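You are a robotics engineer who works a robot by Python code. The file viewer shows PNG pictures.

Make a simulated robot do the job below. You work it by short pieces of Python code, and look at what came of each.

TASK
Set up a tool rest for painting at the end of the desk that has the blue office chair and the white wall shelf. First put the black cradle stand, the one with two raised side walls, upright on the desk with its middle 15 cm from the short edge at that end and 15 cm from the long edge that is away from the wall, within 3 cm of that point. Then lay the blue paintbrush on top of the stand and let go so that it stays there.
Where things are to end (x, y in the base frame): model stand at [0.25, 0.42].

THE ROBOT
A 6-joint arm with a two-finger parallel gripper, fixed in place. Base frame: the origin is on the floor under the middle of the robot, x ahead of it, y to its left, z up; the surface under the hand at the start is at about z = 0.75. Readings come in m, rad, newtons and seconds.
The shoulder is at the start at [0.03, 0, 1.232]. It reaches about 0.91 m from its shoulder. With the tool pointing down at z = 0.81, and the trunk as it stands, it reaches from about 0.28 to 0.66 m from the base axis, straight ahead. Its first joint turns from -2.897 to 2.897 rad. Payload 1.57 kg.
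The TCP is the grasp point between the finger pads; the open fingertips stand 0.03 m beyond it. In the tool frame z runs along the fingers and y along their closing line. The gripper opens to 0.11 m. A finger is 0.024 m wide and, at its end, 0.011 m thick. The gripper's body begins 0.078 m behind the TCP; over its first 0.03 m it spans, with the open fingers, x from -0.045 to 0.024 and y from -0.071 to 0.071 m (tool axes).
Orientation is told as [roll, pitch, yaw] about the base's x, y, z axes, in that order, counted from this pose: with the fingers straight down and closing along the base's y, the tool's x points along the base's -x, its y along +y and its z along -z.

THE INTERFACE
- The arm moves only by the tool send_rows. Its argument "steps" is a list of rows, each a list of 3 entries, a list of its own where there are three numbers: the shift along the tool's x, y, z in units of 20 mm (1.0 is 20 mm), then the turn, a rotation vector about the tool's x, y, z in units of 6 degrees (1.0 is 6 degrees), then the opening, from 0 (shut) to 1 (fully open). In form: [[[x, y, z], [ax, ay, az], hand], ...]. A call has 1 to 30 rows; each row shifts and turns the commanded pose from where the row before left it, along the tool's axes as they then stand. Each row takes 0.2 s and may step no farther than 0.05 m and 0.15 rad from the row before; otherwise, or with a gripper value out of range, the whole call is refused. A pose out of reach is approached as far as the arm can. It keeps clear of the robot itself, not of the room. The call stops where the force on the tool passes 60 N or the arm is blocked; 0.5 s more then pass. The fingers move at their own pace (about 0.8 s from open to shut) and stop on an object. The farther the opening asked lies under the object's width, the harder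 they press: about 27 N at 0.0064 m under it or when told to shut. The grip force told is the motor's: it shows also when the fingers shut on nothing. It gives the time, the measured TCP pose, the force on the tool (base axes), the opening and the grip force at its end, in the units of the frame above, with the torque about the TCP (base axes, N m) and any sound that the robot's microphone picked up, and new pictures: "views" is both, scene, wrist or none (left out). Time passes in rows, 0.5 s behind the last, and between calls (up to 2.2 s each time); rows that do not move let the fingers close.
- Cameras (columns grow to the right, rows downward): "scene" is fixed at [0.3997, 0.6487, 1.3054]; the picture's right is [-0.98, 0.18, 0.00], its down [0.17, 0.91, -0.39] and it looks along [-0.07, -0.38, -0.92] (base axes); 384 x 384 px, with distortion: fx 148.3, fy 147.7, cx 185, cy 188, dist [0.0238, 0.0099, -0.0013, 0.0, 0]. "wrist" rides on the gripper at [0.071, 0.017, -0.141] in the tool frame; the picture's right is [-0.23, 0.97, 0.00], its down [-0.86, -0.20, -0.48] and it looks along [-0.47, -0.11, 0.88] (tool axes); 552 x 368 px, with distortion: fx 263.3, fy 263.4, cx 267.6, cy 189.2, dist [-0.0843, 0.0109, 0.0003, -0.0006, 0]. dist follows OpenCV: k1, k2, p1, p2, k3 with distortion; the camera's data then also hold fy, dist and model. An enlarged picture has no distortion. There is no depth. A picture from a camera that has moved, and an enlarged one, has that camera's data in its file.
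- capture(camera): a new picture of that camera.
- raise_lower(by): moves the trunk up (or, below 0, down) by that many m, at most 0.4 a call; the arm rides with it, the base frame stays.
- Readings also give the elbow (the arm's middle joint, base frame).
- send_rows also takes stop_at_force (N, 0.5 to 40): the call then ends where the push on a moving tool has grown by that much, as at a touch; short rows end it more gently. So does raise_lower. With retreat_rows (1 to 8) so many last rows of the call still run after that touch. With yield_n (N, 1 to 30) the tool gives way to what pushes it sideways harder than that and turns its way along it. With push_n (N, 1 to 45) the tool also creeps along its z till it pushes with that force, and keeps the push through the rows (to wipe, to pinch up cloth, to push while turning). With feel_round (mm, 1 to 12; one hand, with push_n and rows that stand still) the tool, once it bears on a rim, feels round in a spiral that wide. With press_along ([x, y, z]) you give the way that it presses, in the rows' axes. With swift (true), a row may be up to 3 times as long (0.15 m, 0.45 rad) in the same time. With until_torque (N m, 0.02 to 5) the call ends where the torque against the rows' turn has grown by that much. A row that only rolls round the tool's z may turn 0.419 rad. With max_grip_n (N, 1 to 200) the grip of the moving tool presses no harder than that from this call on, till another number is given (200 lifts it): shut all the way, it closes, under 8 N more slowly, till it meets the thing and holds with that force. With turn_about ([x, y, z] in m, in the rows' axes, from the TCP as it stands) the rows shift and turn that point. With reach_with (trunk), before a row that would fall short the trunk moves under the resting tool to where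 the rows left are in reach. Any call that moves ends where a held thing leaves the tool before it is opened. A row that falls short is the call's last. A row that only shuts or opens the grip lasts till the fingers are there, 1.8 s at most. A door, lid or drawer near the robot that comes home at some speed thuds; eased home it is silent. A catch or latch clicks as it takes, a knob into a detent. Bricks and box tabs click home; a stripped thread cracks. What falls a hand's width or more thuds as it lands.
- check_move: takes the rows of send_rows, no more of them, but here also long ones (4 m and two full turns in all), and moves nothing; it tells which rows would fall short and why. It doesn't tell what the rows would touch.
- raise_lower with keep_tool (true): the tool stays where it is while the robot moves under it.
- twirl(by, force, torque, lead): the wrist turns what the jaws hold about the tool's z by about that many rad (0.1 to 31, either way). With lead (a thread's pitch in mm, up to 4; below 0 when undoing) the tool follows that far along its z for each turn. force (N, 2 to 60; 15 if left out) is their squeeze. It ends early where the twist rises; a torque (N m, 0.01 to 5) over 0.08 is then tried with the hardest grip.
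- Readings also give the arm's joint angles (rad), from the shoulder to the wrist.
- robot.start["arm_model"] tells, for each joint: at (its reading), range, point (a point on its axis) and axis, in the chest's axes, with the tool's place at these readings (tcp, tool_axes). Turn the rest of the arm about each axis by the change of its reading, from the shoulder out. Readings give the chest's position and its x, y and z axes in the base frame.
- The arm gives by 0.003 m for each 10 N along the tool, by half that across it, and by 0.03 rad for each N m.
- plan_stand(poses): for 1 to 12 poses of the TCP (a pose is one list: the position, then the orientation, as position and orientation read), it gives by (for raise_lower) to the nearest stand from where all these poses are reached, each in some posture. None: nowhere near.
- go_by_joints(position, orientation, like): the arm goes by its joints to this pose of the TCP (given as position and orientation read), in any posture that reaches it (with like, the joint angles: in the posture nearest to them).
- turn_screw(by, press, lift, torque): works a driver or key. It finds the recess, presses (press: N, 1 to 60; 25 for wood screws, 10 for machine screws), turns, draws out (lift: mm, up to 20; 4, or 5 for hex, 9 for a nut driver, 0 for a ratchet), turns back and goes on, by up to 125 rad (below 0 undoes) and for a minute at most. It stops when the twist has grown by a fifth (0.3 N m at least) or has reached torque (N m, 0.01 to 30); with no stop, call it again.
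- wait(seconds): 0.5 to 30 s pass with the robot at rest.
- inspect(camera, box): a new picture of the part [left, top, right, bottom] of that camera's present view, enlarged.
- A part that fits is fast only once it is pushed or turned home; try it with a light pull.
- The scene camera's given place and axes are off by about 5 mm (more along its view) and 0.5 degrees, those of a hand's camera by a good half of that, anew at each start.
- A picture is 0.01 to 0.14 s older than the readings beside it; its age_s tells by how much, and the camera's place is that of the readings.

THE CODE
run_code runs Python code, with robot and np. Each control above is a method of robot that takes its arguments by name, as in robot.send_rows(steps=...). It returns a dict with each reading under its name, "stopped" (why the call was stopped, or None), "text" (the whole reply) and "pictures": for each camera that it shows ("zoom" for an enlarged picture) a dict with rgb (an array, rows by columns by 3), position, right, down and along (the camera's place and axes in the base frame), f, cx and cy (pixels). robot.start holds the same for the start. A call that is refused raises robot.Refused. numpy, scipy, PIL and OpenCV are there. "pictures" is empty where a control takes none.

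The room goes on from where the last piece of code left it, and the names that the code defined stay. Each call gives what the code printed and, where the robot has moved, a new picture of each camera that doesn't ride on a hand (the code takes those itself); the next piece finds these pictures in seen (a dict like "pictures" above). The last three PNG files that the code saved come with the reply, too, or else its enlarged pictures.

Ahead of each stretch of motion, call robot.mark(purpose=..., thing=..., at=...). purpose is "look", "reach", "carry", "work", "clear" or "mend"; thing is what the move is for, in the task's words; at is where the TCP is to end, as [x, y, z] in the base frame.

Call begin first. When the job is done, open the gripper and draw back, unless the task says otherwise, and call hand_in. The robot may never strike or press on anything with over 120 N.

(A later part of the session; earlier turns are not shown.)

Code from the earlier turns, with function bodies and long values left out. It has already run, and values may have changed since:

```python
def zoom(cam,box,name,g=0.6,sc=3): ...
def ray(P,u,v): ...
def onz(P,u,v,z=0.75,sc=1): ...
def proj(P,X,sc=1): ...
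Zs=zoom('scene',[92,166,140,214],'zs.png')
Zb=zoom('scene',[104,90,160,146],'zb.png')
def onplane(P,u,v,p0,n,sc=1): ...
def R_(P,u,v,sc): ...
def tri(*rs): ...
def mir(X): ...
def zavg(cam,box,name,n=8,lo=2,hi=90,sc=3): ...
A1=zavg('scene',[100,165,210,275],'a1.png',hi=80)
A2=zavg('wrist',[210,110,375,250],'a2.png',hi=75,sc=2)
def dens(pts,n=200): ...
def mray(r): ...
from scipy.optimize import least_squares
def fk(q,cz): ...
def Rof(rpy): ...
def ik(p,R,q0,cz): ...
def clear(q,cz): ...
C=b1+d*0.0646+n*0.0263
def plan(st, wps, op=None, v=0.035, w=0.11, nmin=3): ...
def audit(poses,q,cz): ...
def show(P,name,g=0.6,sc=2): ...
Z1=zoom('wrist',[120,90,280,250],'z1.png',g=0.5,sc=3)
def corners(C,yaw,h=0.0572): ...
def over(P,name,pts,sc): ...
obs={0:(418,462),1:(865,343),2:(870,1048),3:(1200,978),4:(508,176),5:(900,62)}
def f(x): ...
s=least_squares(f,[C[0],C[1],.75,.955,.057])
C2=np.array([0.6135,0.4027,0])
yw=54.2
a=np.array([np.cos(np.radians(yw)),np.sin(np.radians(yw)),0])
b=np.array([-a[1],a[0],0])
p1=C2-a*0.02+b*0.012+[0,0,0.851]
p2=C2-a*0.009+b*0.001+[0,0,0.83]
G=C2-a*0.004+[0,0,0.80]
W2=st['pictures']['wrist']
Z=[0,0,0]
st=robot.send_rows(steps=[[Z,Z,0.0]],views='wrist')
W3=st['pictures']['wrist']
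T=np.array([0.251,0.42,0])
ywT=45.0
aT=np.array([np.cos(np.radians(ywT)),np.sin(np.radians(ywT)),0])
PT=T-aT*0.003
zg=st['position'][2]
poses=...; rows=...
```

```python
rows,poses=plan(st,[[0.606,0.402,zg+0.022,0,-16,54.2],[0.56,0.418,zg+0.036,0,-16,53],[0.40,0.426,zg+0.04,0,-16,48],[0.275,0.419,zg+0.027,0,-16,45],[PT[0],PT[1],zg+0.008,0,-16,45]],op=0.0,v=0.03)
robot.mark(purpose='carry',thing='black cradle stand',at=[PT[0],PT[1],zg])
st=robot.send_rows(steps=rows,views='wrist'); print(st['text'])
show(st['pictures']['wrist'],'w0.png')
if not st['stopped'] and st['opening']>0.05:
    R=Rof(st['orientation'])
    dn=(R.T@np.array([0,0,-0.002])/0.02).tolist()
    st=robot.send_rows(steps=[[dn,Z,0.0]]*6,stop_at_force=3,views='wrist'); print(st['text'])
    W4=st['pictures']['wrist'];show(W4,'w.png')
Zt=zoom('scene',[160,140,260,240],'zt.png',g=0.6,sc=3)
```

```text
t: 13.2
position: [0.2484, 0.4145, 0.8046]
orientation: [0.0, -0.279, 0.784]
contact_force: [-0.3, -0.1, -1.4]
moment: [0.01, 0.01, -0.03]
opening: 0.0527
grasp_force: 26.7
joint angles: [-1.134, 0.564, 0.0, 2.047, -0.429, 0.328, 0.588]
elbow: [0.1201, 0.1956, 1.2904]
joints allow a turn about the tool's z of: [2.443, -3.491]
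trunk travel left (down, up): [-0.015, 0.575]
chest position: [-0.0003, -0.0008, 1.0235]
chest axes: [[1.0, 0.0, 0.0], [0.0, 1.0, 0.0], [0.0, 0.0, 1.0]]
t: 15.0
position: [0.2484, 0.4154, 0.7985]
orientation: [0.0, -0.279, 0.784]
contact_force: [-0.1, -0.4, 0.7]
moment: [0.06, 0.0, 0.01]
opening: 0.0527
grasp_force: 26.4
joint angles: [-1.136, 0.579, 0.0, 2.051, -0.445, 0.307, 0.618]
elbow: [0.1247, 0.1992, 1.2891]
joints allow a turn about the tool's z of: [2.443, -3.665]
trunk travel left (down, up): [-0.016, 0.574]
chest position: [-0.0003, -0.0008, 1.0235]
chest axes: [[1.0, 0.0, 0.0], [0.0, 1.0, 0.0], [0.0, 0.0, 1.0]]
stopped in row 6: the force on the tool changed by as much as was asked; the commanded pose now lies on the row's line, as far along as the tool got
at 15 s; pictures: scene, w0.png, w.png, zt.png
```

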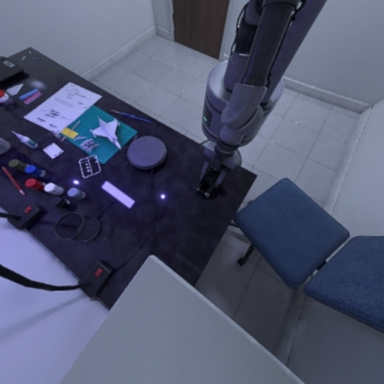

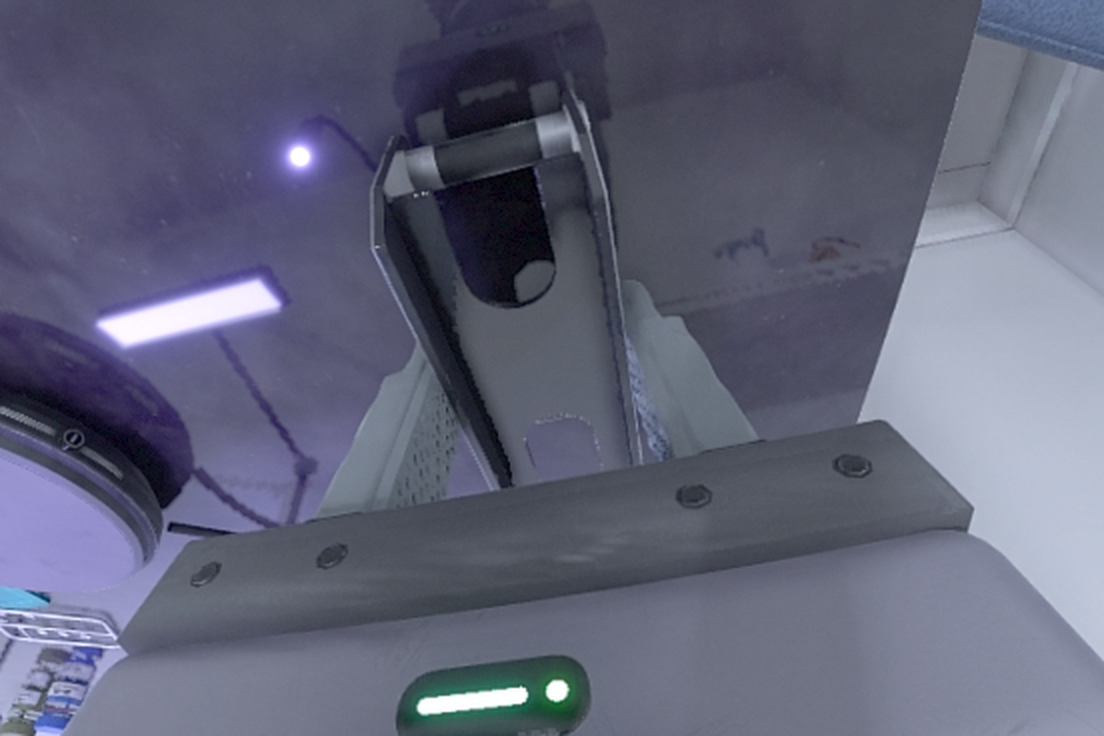

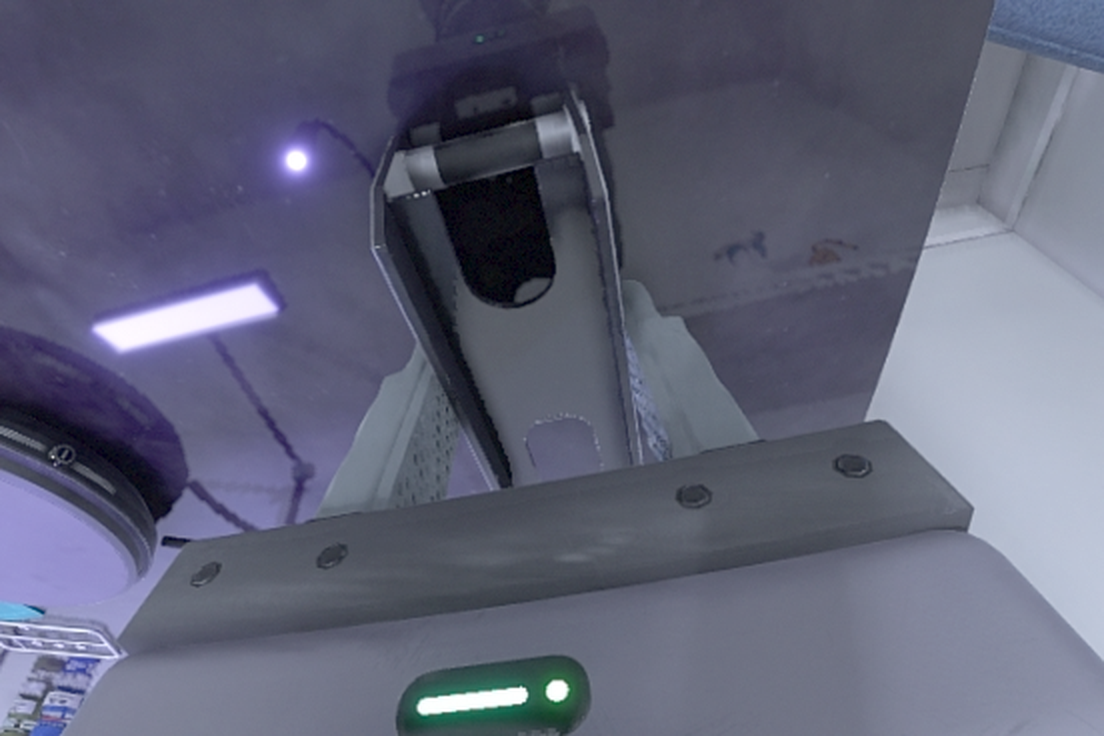

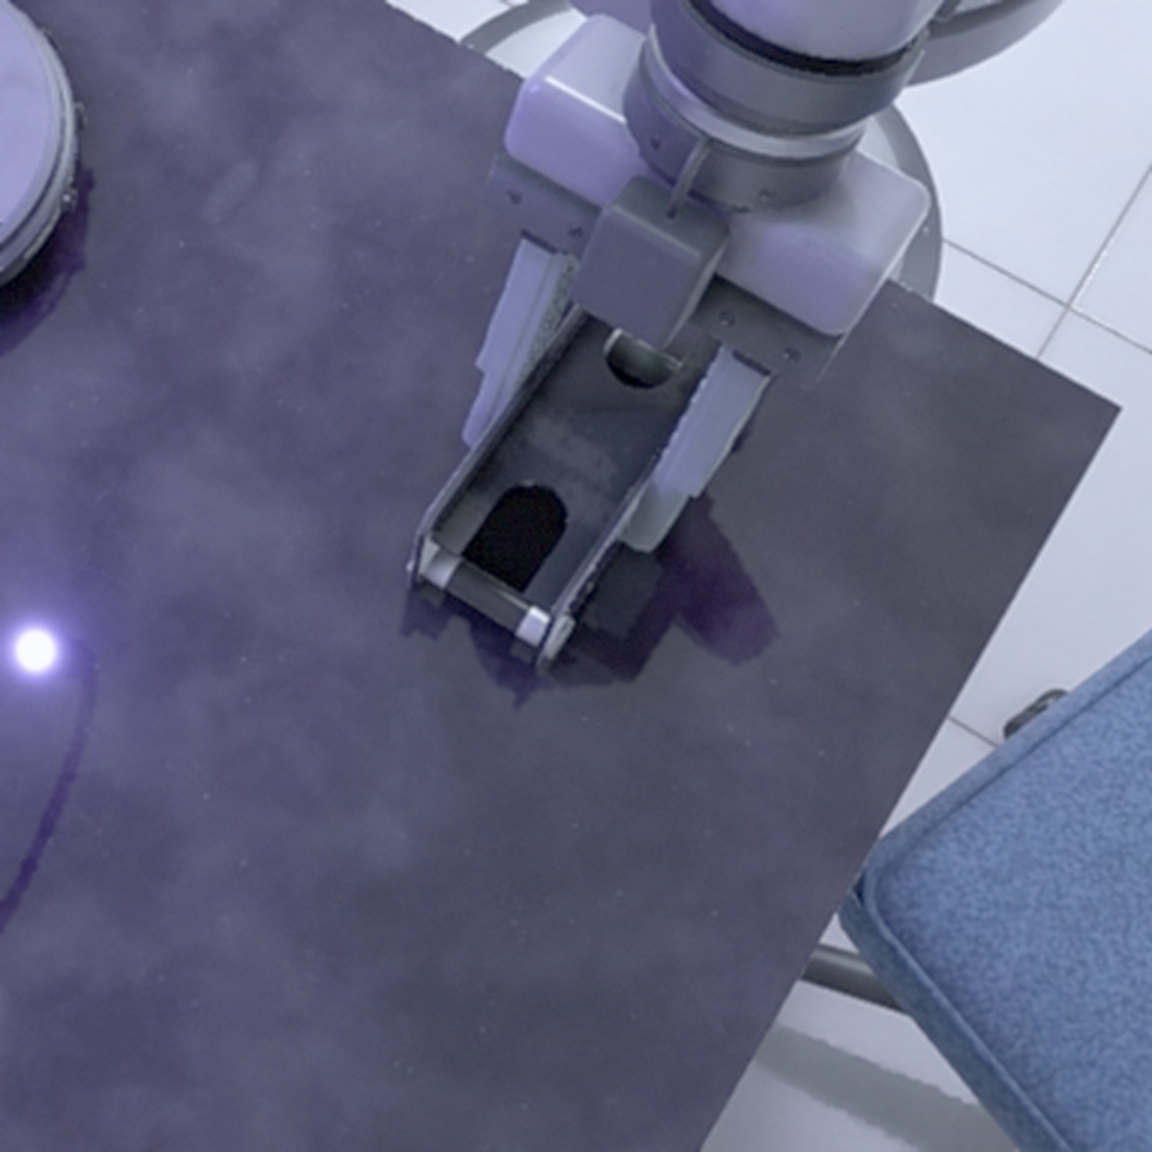

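```python
stP=st
print('spot',tri(mray(R_(A1,652,328,3)),mray(R_(A2,276,173,2)),mray(R_(W4,296,160,2))))
Z4=zoom('wrist',[150,30,370,250],'z4.png',g=0.5,sc=3)
B0=np.array([0.553,-0.007,0])
rows,poses=plan(st,[[0.247,0.411,0.848,0,-15,45],[0.275,0.36,0.868,0,-10,36],[0.36,0.19,0.865,0,-3,6],[0.47,0.045,0.855,0,0,-20],[B0[0],B0[1],0.835,0,0,-30.5]],op=lambda u:0.75 if u<0.5 else 0.4,v=0.04,w=0.13)
audit(poses,st['joint angles'],1.0235);print(robot.check_move(steps=rows)['text'])
```

```text
spot (array([0.4911, 0.2681, 1.2181]), [0.0065, 0.0037, 0.0029])
[0.247 0.415 0.822] [-1.14  0.52  0.    2.05 -0.39  0.38  0.53] 0.0 0.295
[0.247 0.411 0.849] [-1.13  0.46  0.    2.04 -0.34  0.47  0.42] 0.0 0.29
[0.263 0.382 0.865] [-1.06  0.41  0.    2.04 -0.3   0.58  0.34] 0.0 0.266
[0.282 0.346 0.868] [-0.98  0.38  0.    2.07 -0.28  0.64  0.32] 0.0 0.239
[0.298 0.313 0.868] [-0.89  0.36  0.    2.1  -0.26  0.66  0.32] 0.0 0.217
[0.314 0.278 0.867] [-0.8   0.34  0.    2.13 -0.25  0.67  0.31] 0.0 0.198
[0.331 0.243 0.866] [-0.7   0.33  0.    2.15 -0.24  0.68  0.3 ] 0.0 0.184
[0.349 0.21  0.866] [-0.6   0.33  0.    2.16 -0.23  0.7   0.29] 0.0 0.177
[0.368 0.177 0.865] [-0.5   0.34  0.    2.14 -0.22  0.72  0.27] 0.0 0.175
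[0.388 0.145 0.863] [-0.39  0.36  0.    2.11 -0.21  0.74  0.25] 0.0 0.182
[0.41  0.113 0.862] [-0.29  0.39  0.    2.07 -0.21  0.78  0.23] 0.0 0.197
[0.434 0.082 0.859] [-0.2   0.43  0.    2.   -0.22  0.81  0.22] 0.0 0.215
[0.459 0.055 0.856] [-0.13  0.49  0.    1.92 -0.22  0.86  0.22] 0.0 0.234
[0.487 0.032 0.852] [-0.07  0.55  0.    1.82 -0.24  0.9   0.23] 0.0 0.25
[0.518 0.011 0.845] [-0.02  0.63  0.    1.69 -0.25  0.95  0.24] 0.0 0.265
[ 0.541 -0.001  0.838] [ 0.    0.7   0.    1.59 -0.26  0.99  0.24] 0.0 0.274
[ 0.553 -0.007  0.835] [ 0.01  0.73  0.    1.54 -0.27  1.02  0.25] 0.0 0.278
every row is in reach
at 15 s; pictures: scene, z4.png
```

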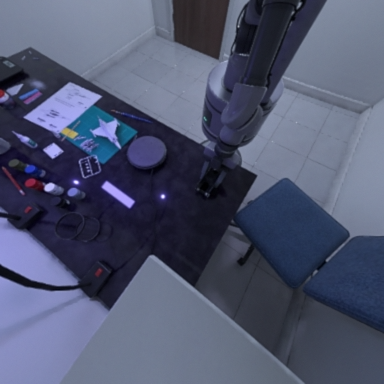

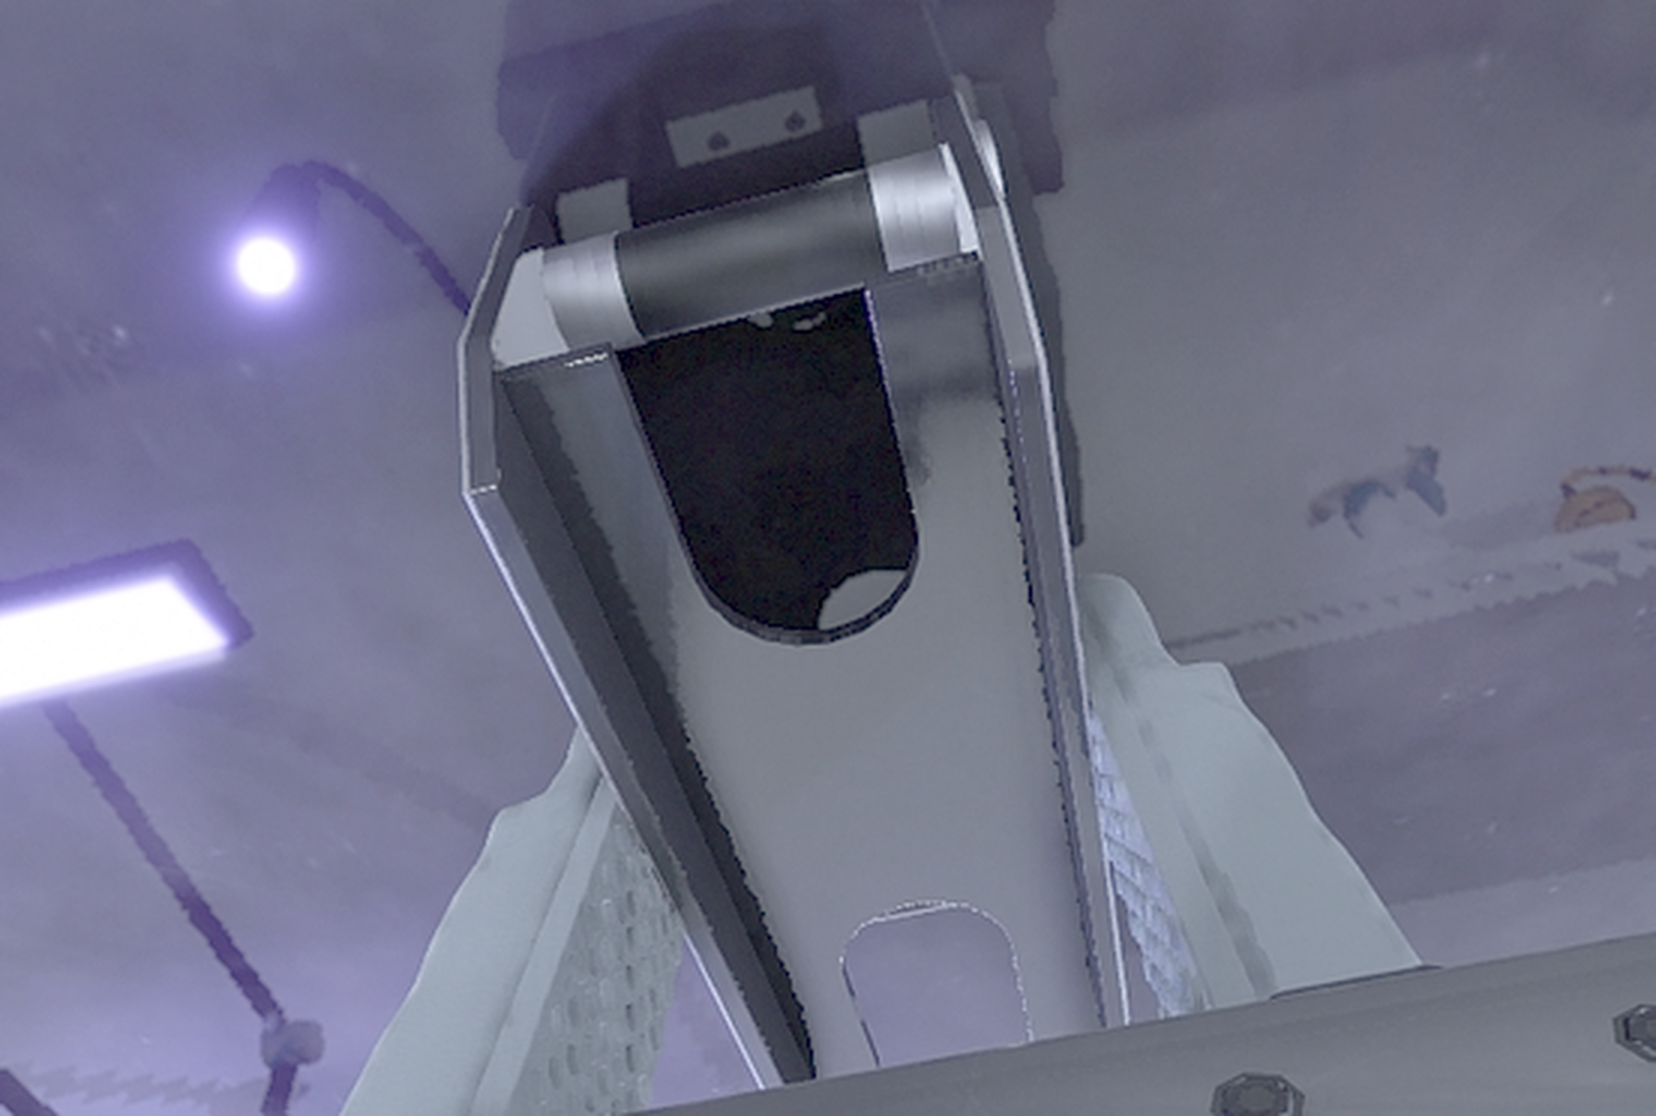

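```python
robot.mark(purpose='clear',thing='black cradle stand',at=list(map(float,st['position'])))
st=robot.send_rows(steps=[[Z,Z,0.75]]); print(st['opening'],st['stopped'])
robot.mark(purpose='reach',thing='blue paintbrush',at=[0.553,-0.007,0.835])
st=robot.send_rows(steps=rows,views='wrist'); print(st['text'])
W5=robot.capture(camera='wrist')['pictures']['wrist'];show(W5,'w.png')
Z5=zoom('wrist',[160,20,380,260],'z5.png',g=0.6,sc=3)
Z6=zoom('scene',[185,155,240,210],'z6.png',g=0.5,sc=3)
```

```text
0.0824 None
t: 19.8
position: [0.552, -0.0083, 0.8343]
orientation: [-0.002, 0.002, -0.533]
contact_force: [-0.4, -0.2, 0.7]
moment: [0.03, -0.02, 0.01]
opening: 0.0438
grasp_force: 0.0
joint angles: [0.016, 0.733, 0.0, 1.538, -0.276, 1.023, 0.244]
elbow: [0.2888, -0.005, 1.2532]
joints allow a turn about the tool's z of: [2.618, -3.142]
trunk travel left (down, up): [-0.016, 0.574]
chest position: [-0.0002, -0.0009, 1.0235]
chest axes: [[1.0, 0.0, -0.0001], [0.0, 1.0, 0.0001], [0.0001, -0.0001, 1.0]]
at 20 s; pictures: scene, w.png, z5.png, z6.png
```

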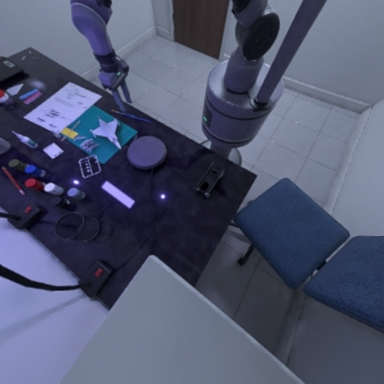

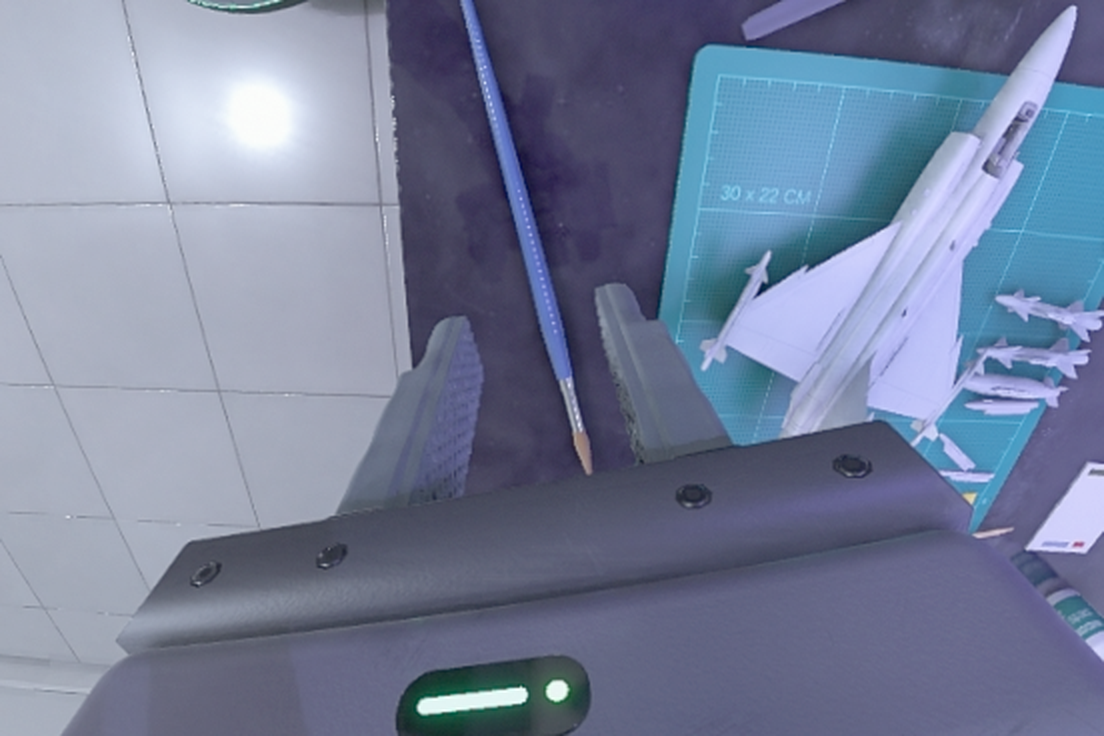

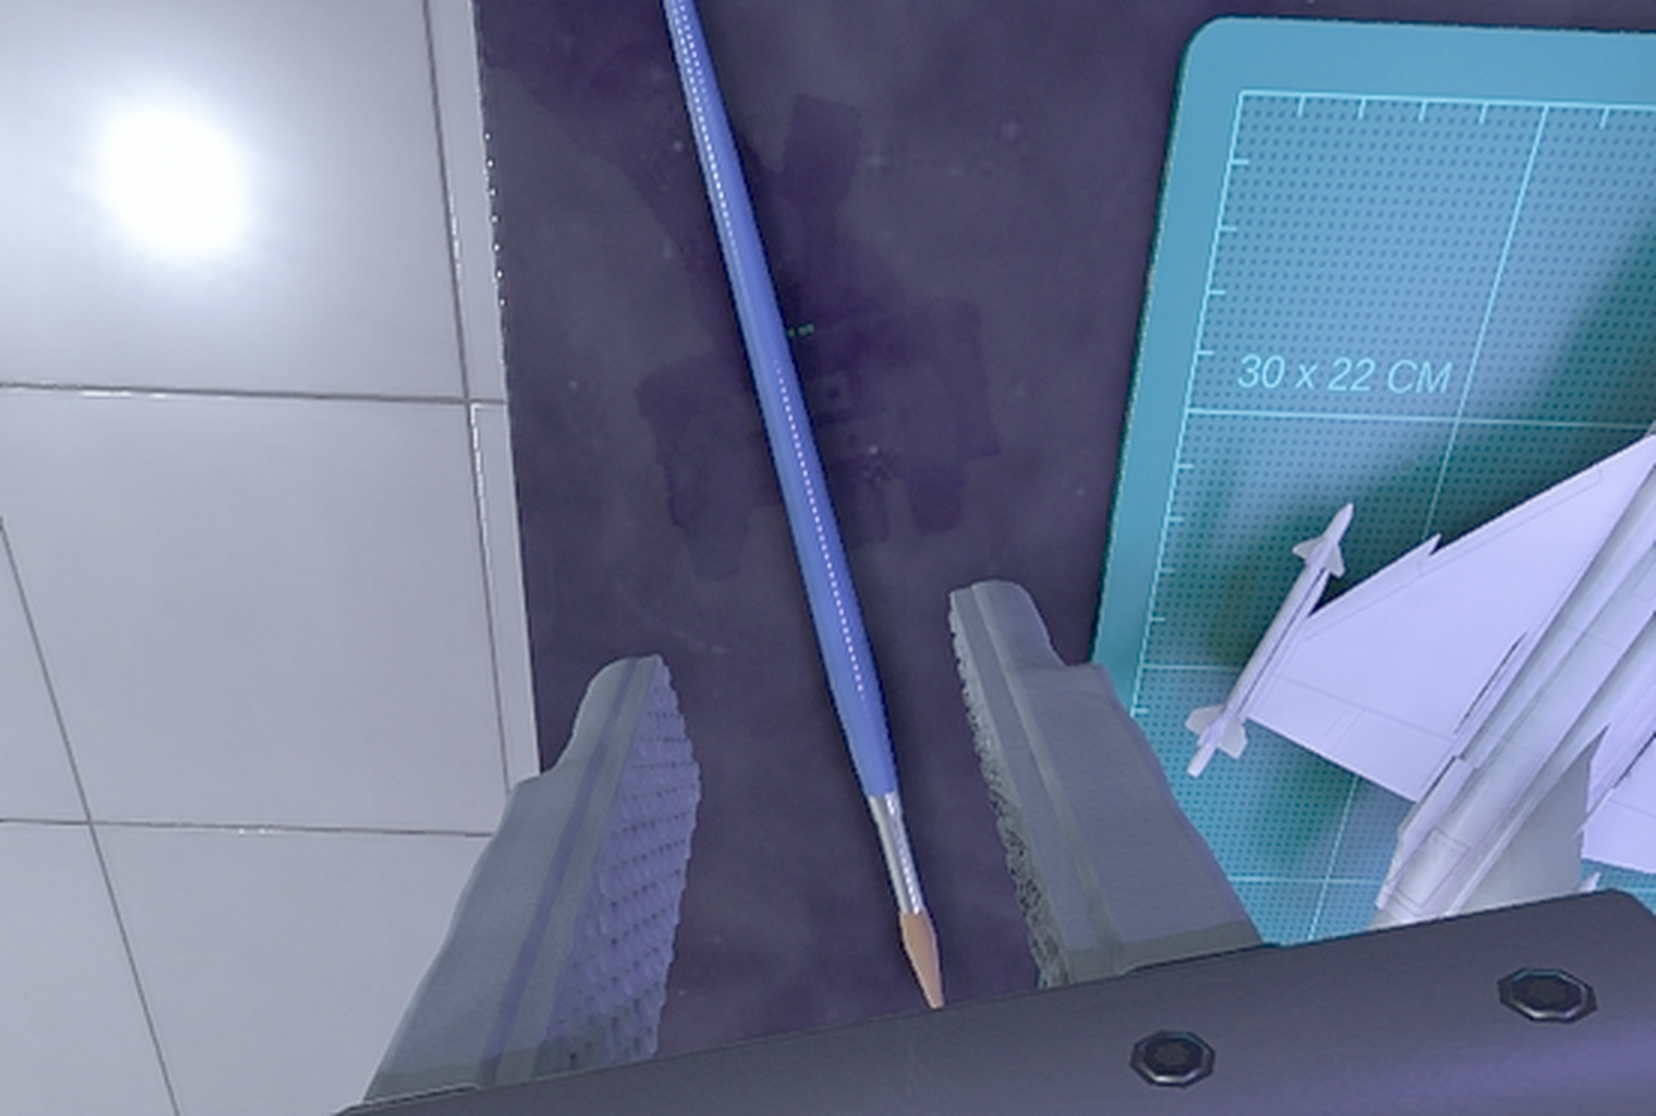

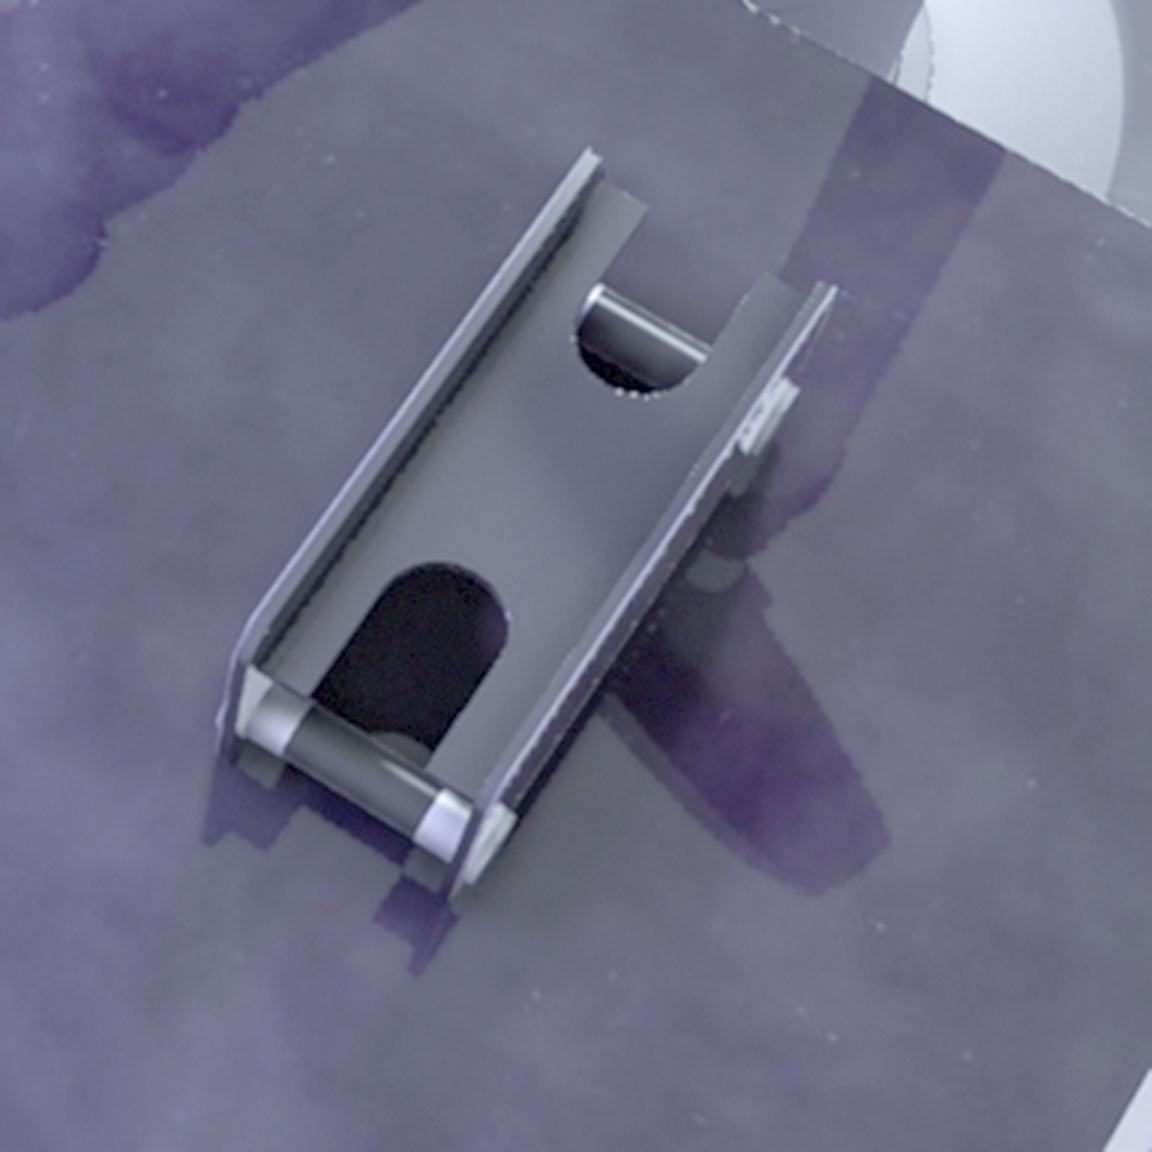

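```python
for z in (0.75,0.753,0.756):
    g=[onz(Z5,*p,z=z,sc=3) for p in [(1242,92),(1546,105),(1189,410),(1460,421),(1143,666)]]
    print(z,np.linalg.norm(g[1]-g[0]),np.linalg.norm(g[2]-g[0]),np.linalg.norm(g[3]-g[2]),np.linalg.norm(g[4]-g[0]))
print(tri(R_(Z5,1242,92,3),R_(Zb,627,856,3)),tri(R_(Z5,881,795,3),R_(Zb,365,478,3)))
R=Rof(st['orientation']);P=np.array(st['position'])
bp=[onz(Z5,*p,z=z,sc=3) for p,z in [((681,3),.754),((770,350),.755),((853,680),.757),((881,795),.757),((912,912),.758),((937,1005),.759)]]
for X in bp: print(X,R.T@(X-P))
dd=bp[3]-bp[0];print(np.degrees(np.arctan2(dd[1],dd[0])))
# finger tip inner corners
for p in [(660,657),(951,593)]:
    print('tip',R.T@(onplane(Z5,*p,P+R[:,2]*0.03,R[:,2],3)-P))
s_=np.linspace(0,.229,500); r_=np.interp(s_,[0,.05,.1,.138,.17,.171,.2,.208,.229],[2,3.5,4.8,5.3,3.9,3.5,3,4,1])
print('COM',(s_*r_**2).sum()/(r_**2).sum())
print('dia',np.linalg.norm(onz(Z5,828,686,z=.757,sc=3)-onz(Z5,879,674,z=.757,sc=3)))
cs=[onz(Z6,*p,z=0.8072,sc=3) for p in [(588,150),(836,290),(247,620),(503,780)]];print(np.array(cs),np.mean(cs,0))
dd=cs[2]+cs[3]-cs[0]-cs[1];print(np.degrees(np.arctan2(dd[1],dd[0])))
Z7=zoom('scene',[100,76,150,126],'z7.png',g=0.6,sc=3)
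```

```text
0.75 0.05053691829399896 0.05053871961820783 0.05065294890800117 0.1014449566397938
0.753 0.049863092716745695 0.049864870023298404 0.04997757625589456 0.1000923572179299
0.756 0.049189267139492406 0.049191020428388986 0.04930220360378787 0.09873975779606609
(array([0.539 , 0.0985, 0.758 ]), [0.0004, 0.0004]) (array([ 0.5928, -0.0268,  0.7621]), [0.0003, 0.0003])
[0.4694 0.0426 0.754 ] [0.0968 0.002  0.0805]
[0.5155 0.0167 0.755 ] [0.044  0.0032 0.0794]
[ 0.5714 -0.0149  0.757 ] [-0.0202  0.0043  0.0773]
[ 0.5947 -0.0284  0.757 ] [-0.0472  0.0046  0.0772]
[ 0.6211 -0.0429  0.758 ] [-0.0772  0.0054  0.0761]
[ 0.644  -0.0555  0.759 ] [-0.1033  0.0063  0.0751]
-29.52346683022618
tip [ 0.0102 -0.0212  0.03  ]
tip [0.0103 0.0247 0.03  ]
COM 0.11785909271043304
dia 0.010529712263468317
[[0.2336 0.356  0.8072]
 [0.1964 0.3936 0.8072]
 [0.3172 0.4387 0.8072]
 [0.2802 0.4763 0.8072]] [0.2569 0.4161 0.8072]
44.66287417972701
at 20 s; pictures: z7.png
```

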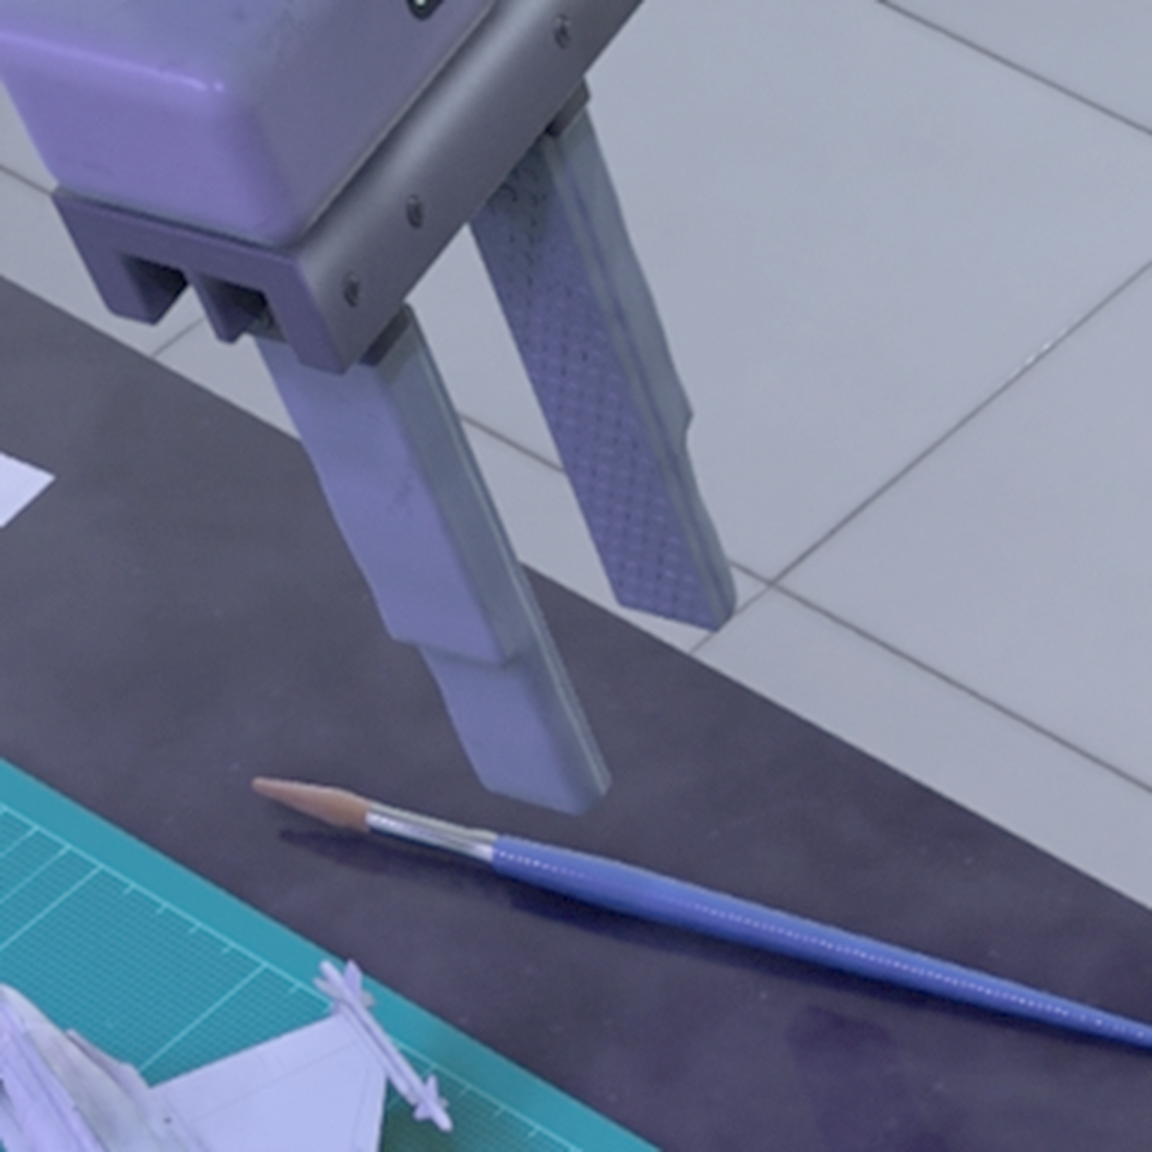

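```python
GB=P+R@np.array([0.004,0.002,0]); GB[2]=0.7815
robot.mark(purpose='reach',thing='blue paintbrush',at=GB.tolist())
rows,poses=plan(st,[[GB[0],GB[1],0.788,0,0,-29.6]],op=0.27,v=0.02)
st=robot.send_rows(steps=rows); print(st['position'],st['contact_force'],st['stopped'])
st=robot.send_rows(steps=[[[0,0,0.16],Z,0.27]]*2,stop_at_force=3,views='wrist'); print(st['text'])
Z8=zoom('wrist',[200,90,340,220],'z5.png',g=0.5,sc=2)
Z9=zoom('scene',[110,96,146,132],'z7.png',g=0.5,sc=3)
```

```text
[0.5509, -0.0024, 0.7874] [0.6, -0.7, 0.2] None
t: 21.8
position: [0.5512, -0.0025, 0.7813]
orientation: [0.008, -0.002, -0.516]
contact_force: [1.0, -0.3, 0.0]
moment: [-0.01, -0.04, -0.01]
opening: 0.0296
grasp_force: 0.1
joint angles: [0.007, 0.822, 0.0, 1.562, -0.223, 0.878, 0.272]
elbow: [0.3026, -0.0008, 1.2308]
joints allow a turn about the tool's z of: [2.618, -3.142]
trunk travel left (down, up): [-0.016, 0.574]
chest position: [-0.0003, -0.0008, 1.0235]
chest axes: [[1.0, 0.0, 0.0], [0.0, 1.0, 0.0], [0.0, 0.0, 1.0]]
at 22 s; pictures: scene, z5.png, z7.png
```

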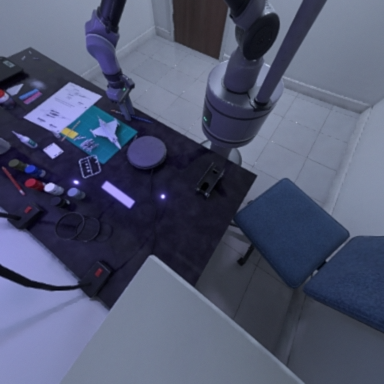

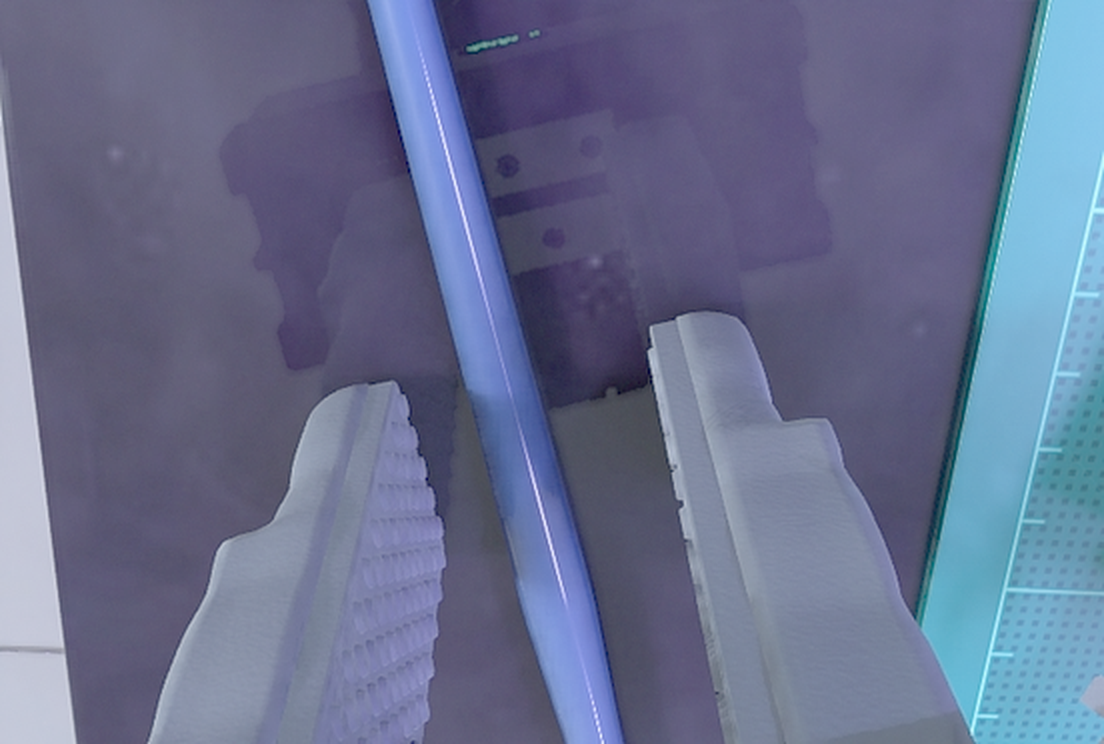

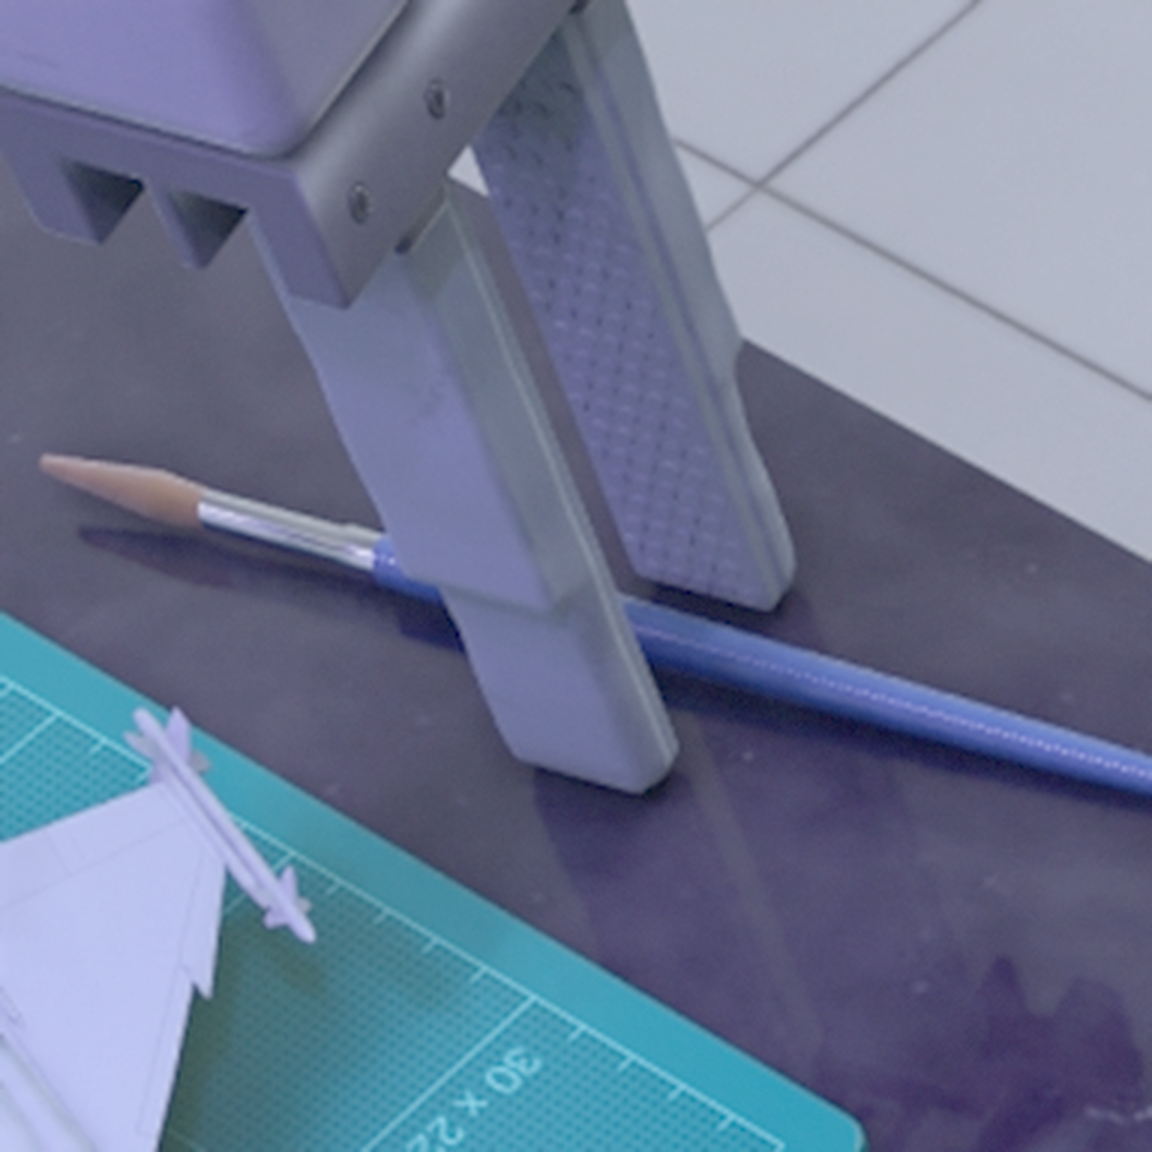

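```python
st=robot.send_rows(steps=[[Z,Z,0.0]],max_grip_n=15); print(st['opening'],st['grasp_force'],st['contact_force'],st['position'])
stB=st
SC=np.array([0.2484,0.4152,0])+aT*0.004
if 0.005<st['opening']<0.013:
    robot.mark(purpose='carry',thing='blue paintbrush',at=[SC[0],SC[1],0.827])
    rows,poses=plan(st,[[0.547,0.0,0.825,0,0,-29],[0.48,0.05,0.868,0,0,-20],[0.37,0.20,0.878,0,0,8],[0.272,0.375,0.872,0,0,39],[SC[0],SC[1],0.848,0,0,44.9]],op=0.0,v=0.036,w=0.12)
    print(robot.check_move(steps=rows)['text'])
    st=robot.send_rows(steps=rows,views='wrist'); print(st['text'])
    W6=robot.capture(camera='wrist')['pictures']['wrist']
    Z10=zoom('wrist',[150,10,370,250],'z5.png',g=0.5,sc=3)
    Z11=zoom('scene',[175,145,250,220],'z7.png',g=0.5,sc=3)
```

```text
0.0077 21.5 [0.5, -0.4, 0.3] [0.5513, -0.0026, 0.7812]
every row is in reach
t: 27.6
position: [0.2508, 0.4177, 0.8489]
orientation: [-0.005, 0.004, 0.789]
contact_force: [0.1, -0.2, -0.2]
moment: [0.0, 0.04, -0.01]
opening: 0.0077
grasp_force: 22.0
joint angles: [-1.087, 0.592, 0.0, 1.754, -0.251, 0.935, 0.054]
elbow: [0.1349, 0.1935, 1.2848]
joints allow a turn about the tool's z of: [2.967, -2.967]
trunk travel left (down, up): [-0.016, 0.574]
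chest position: [-0.0003, -0.001, 1.0235]
chest axes: [[1.0, 0.0, 0.0], [0.0, 1.0, 0.0003], [0.0, -0.0003, 1.0]]
at 28 s; pictures: scene, z5.png, z7.png
```

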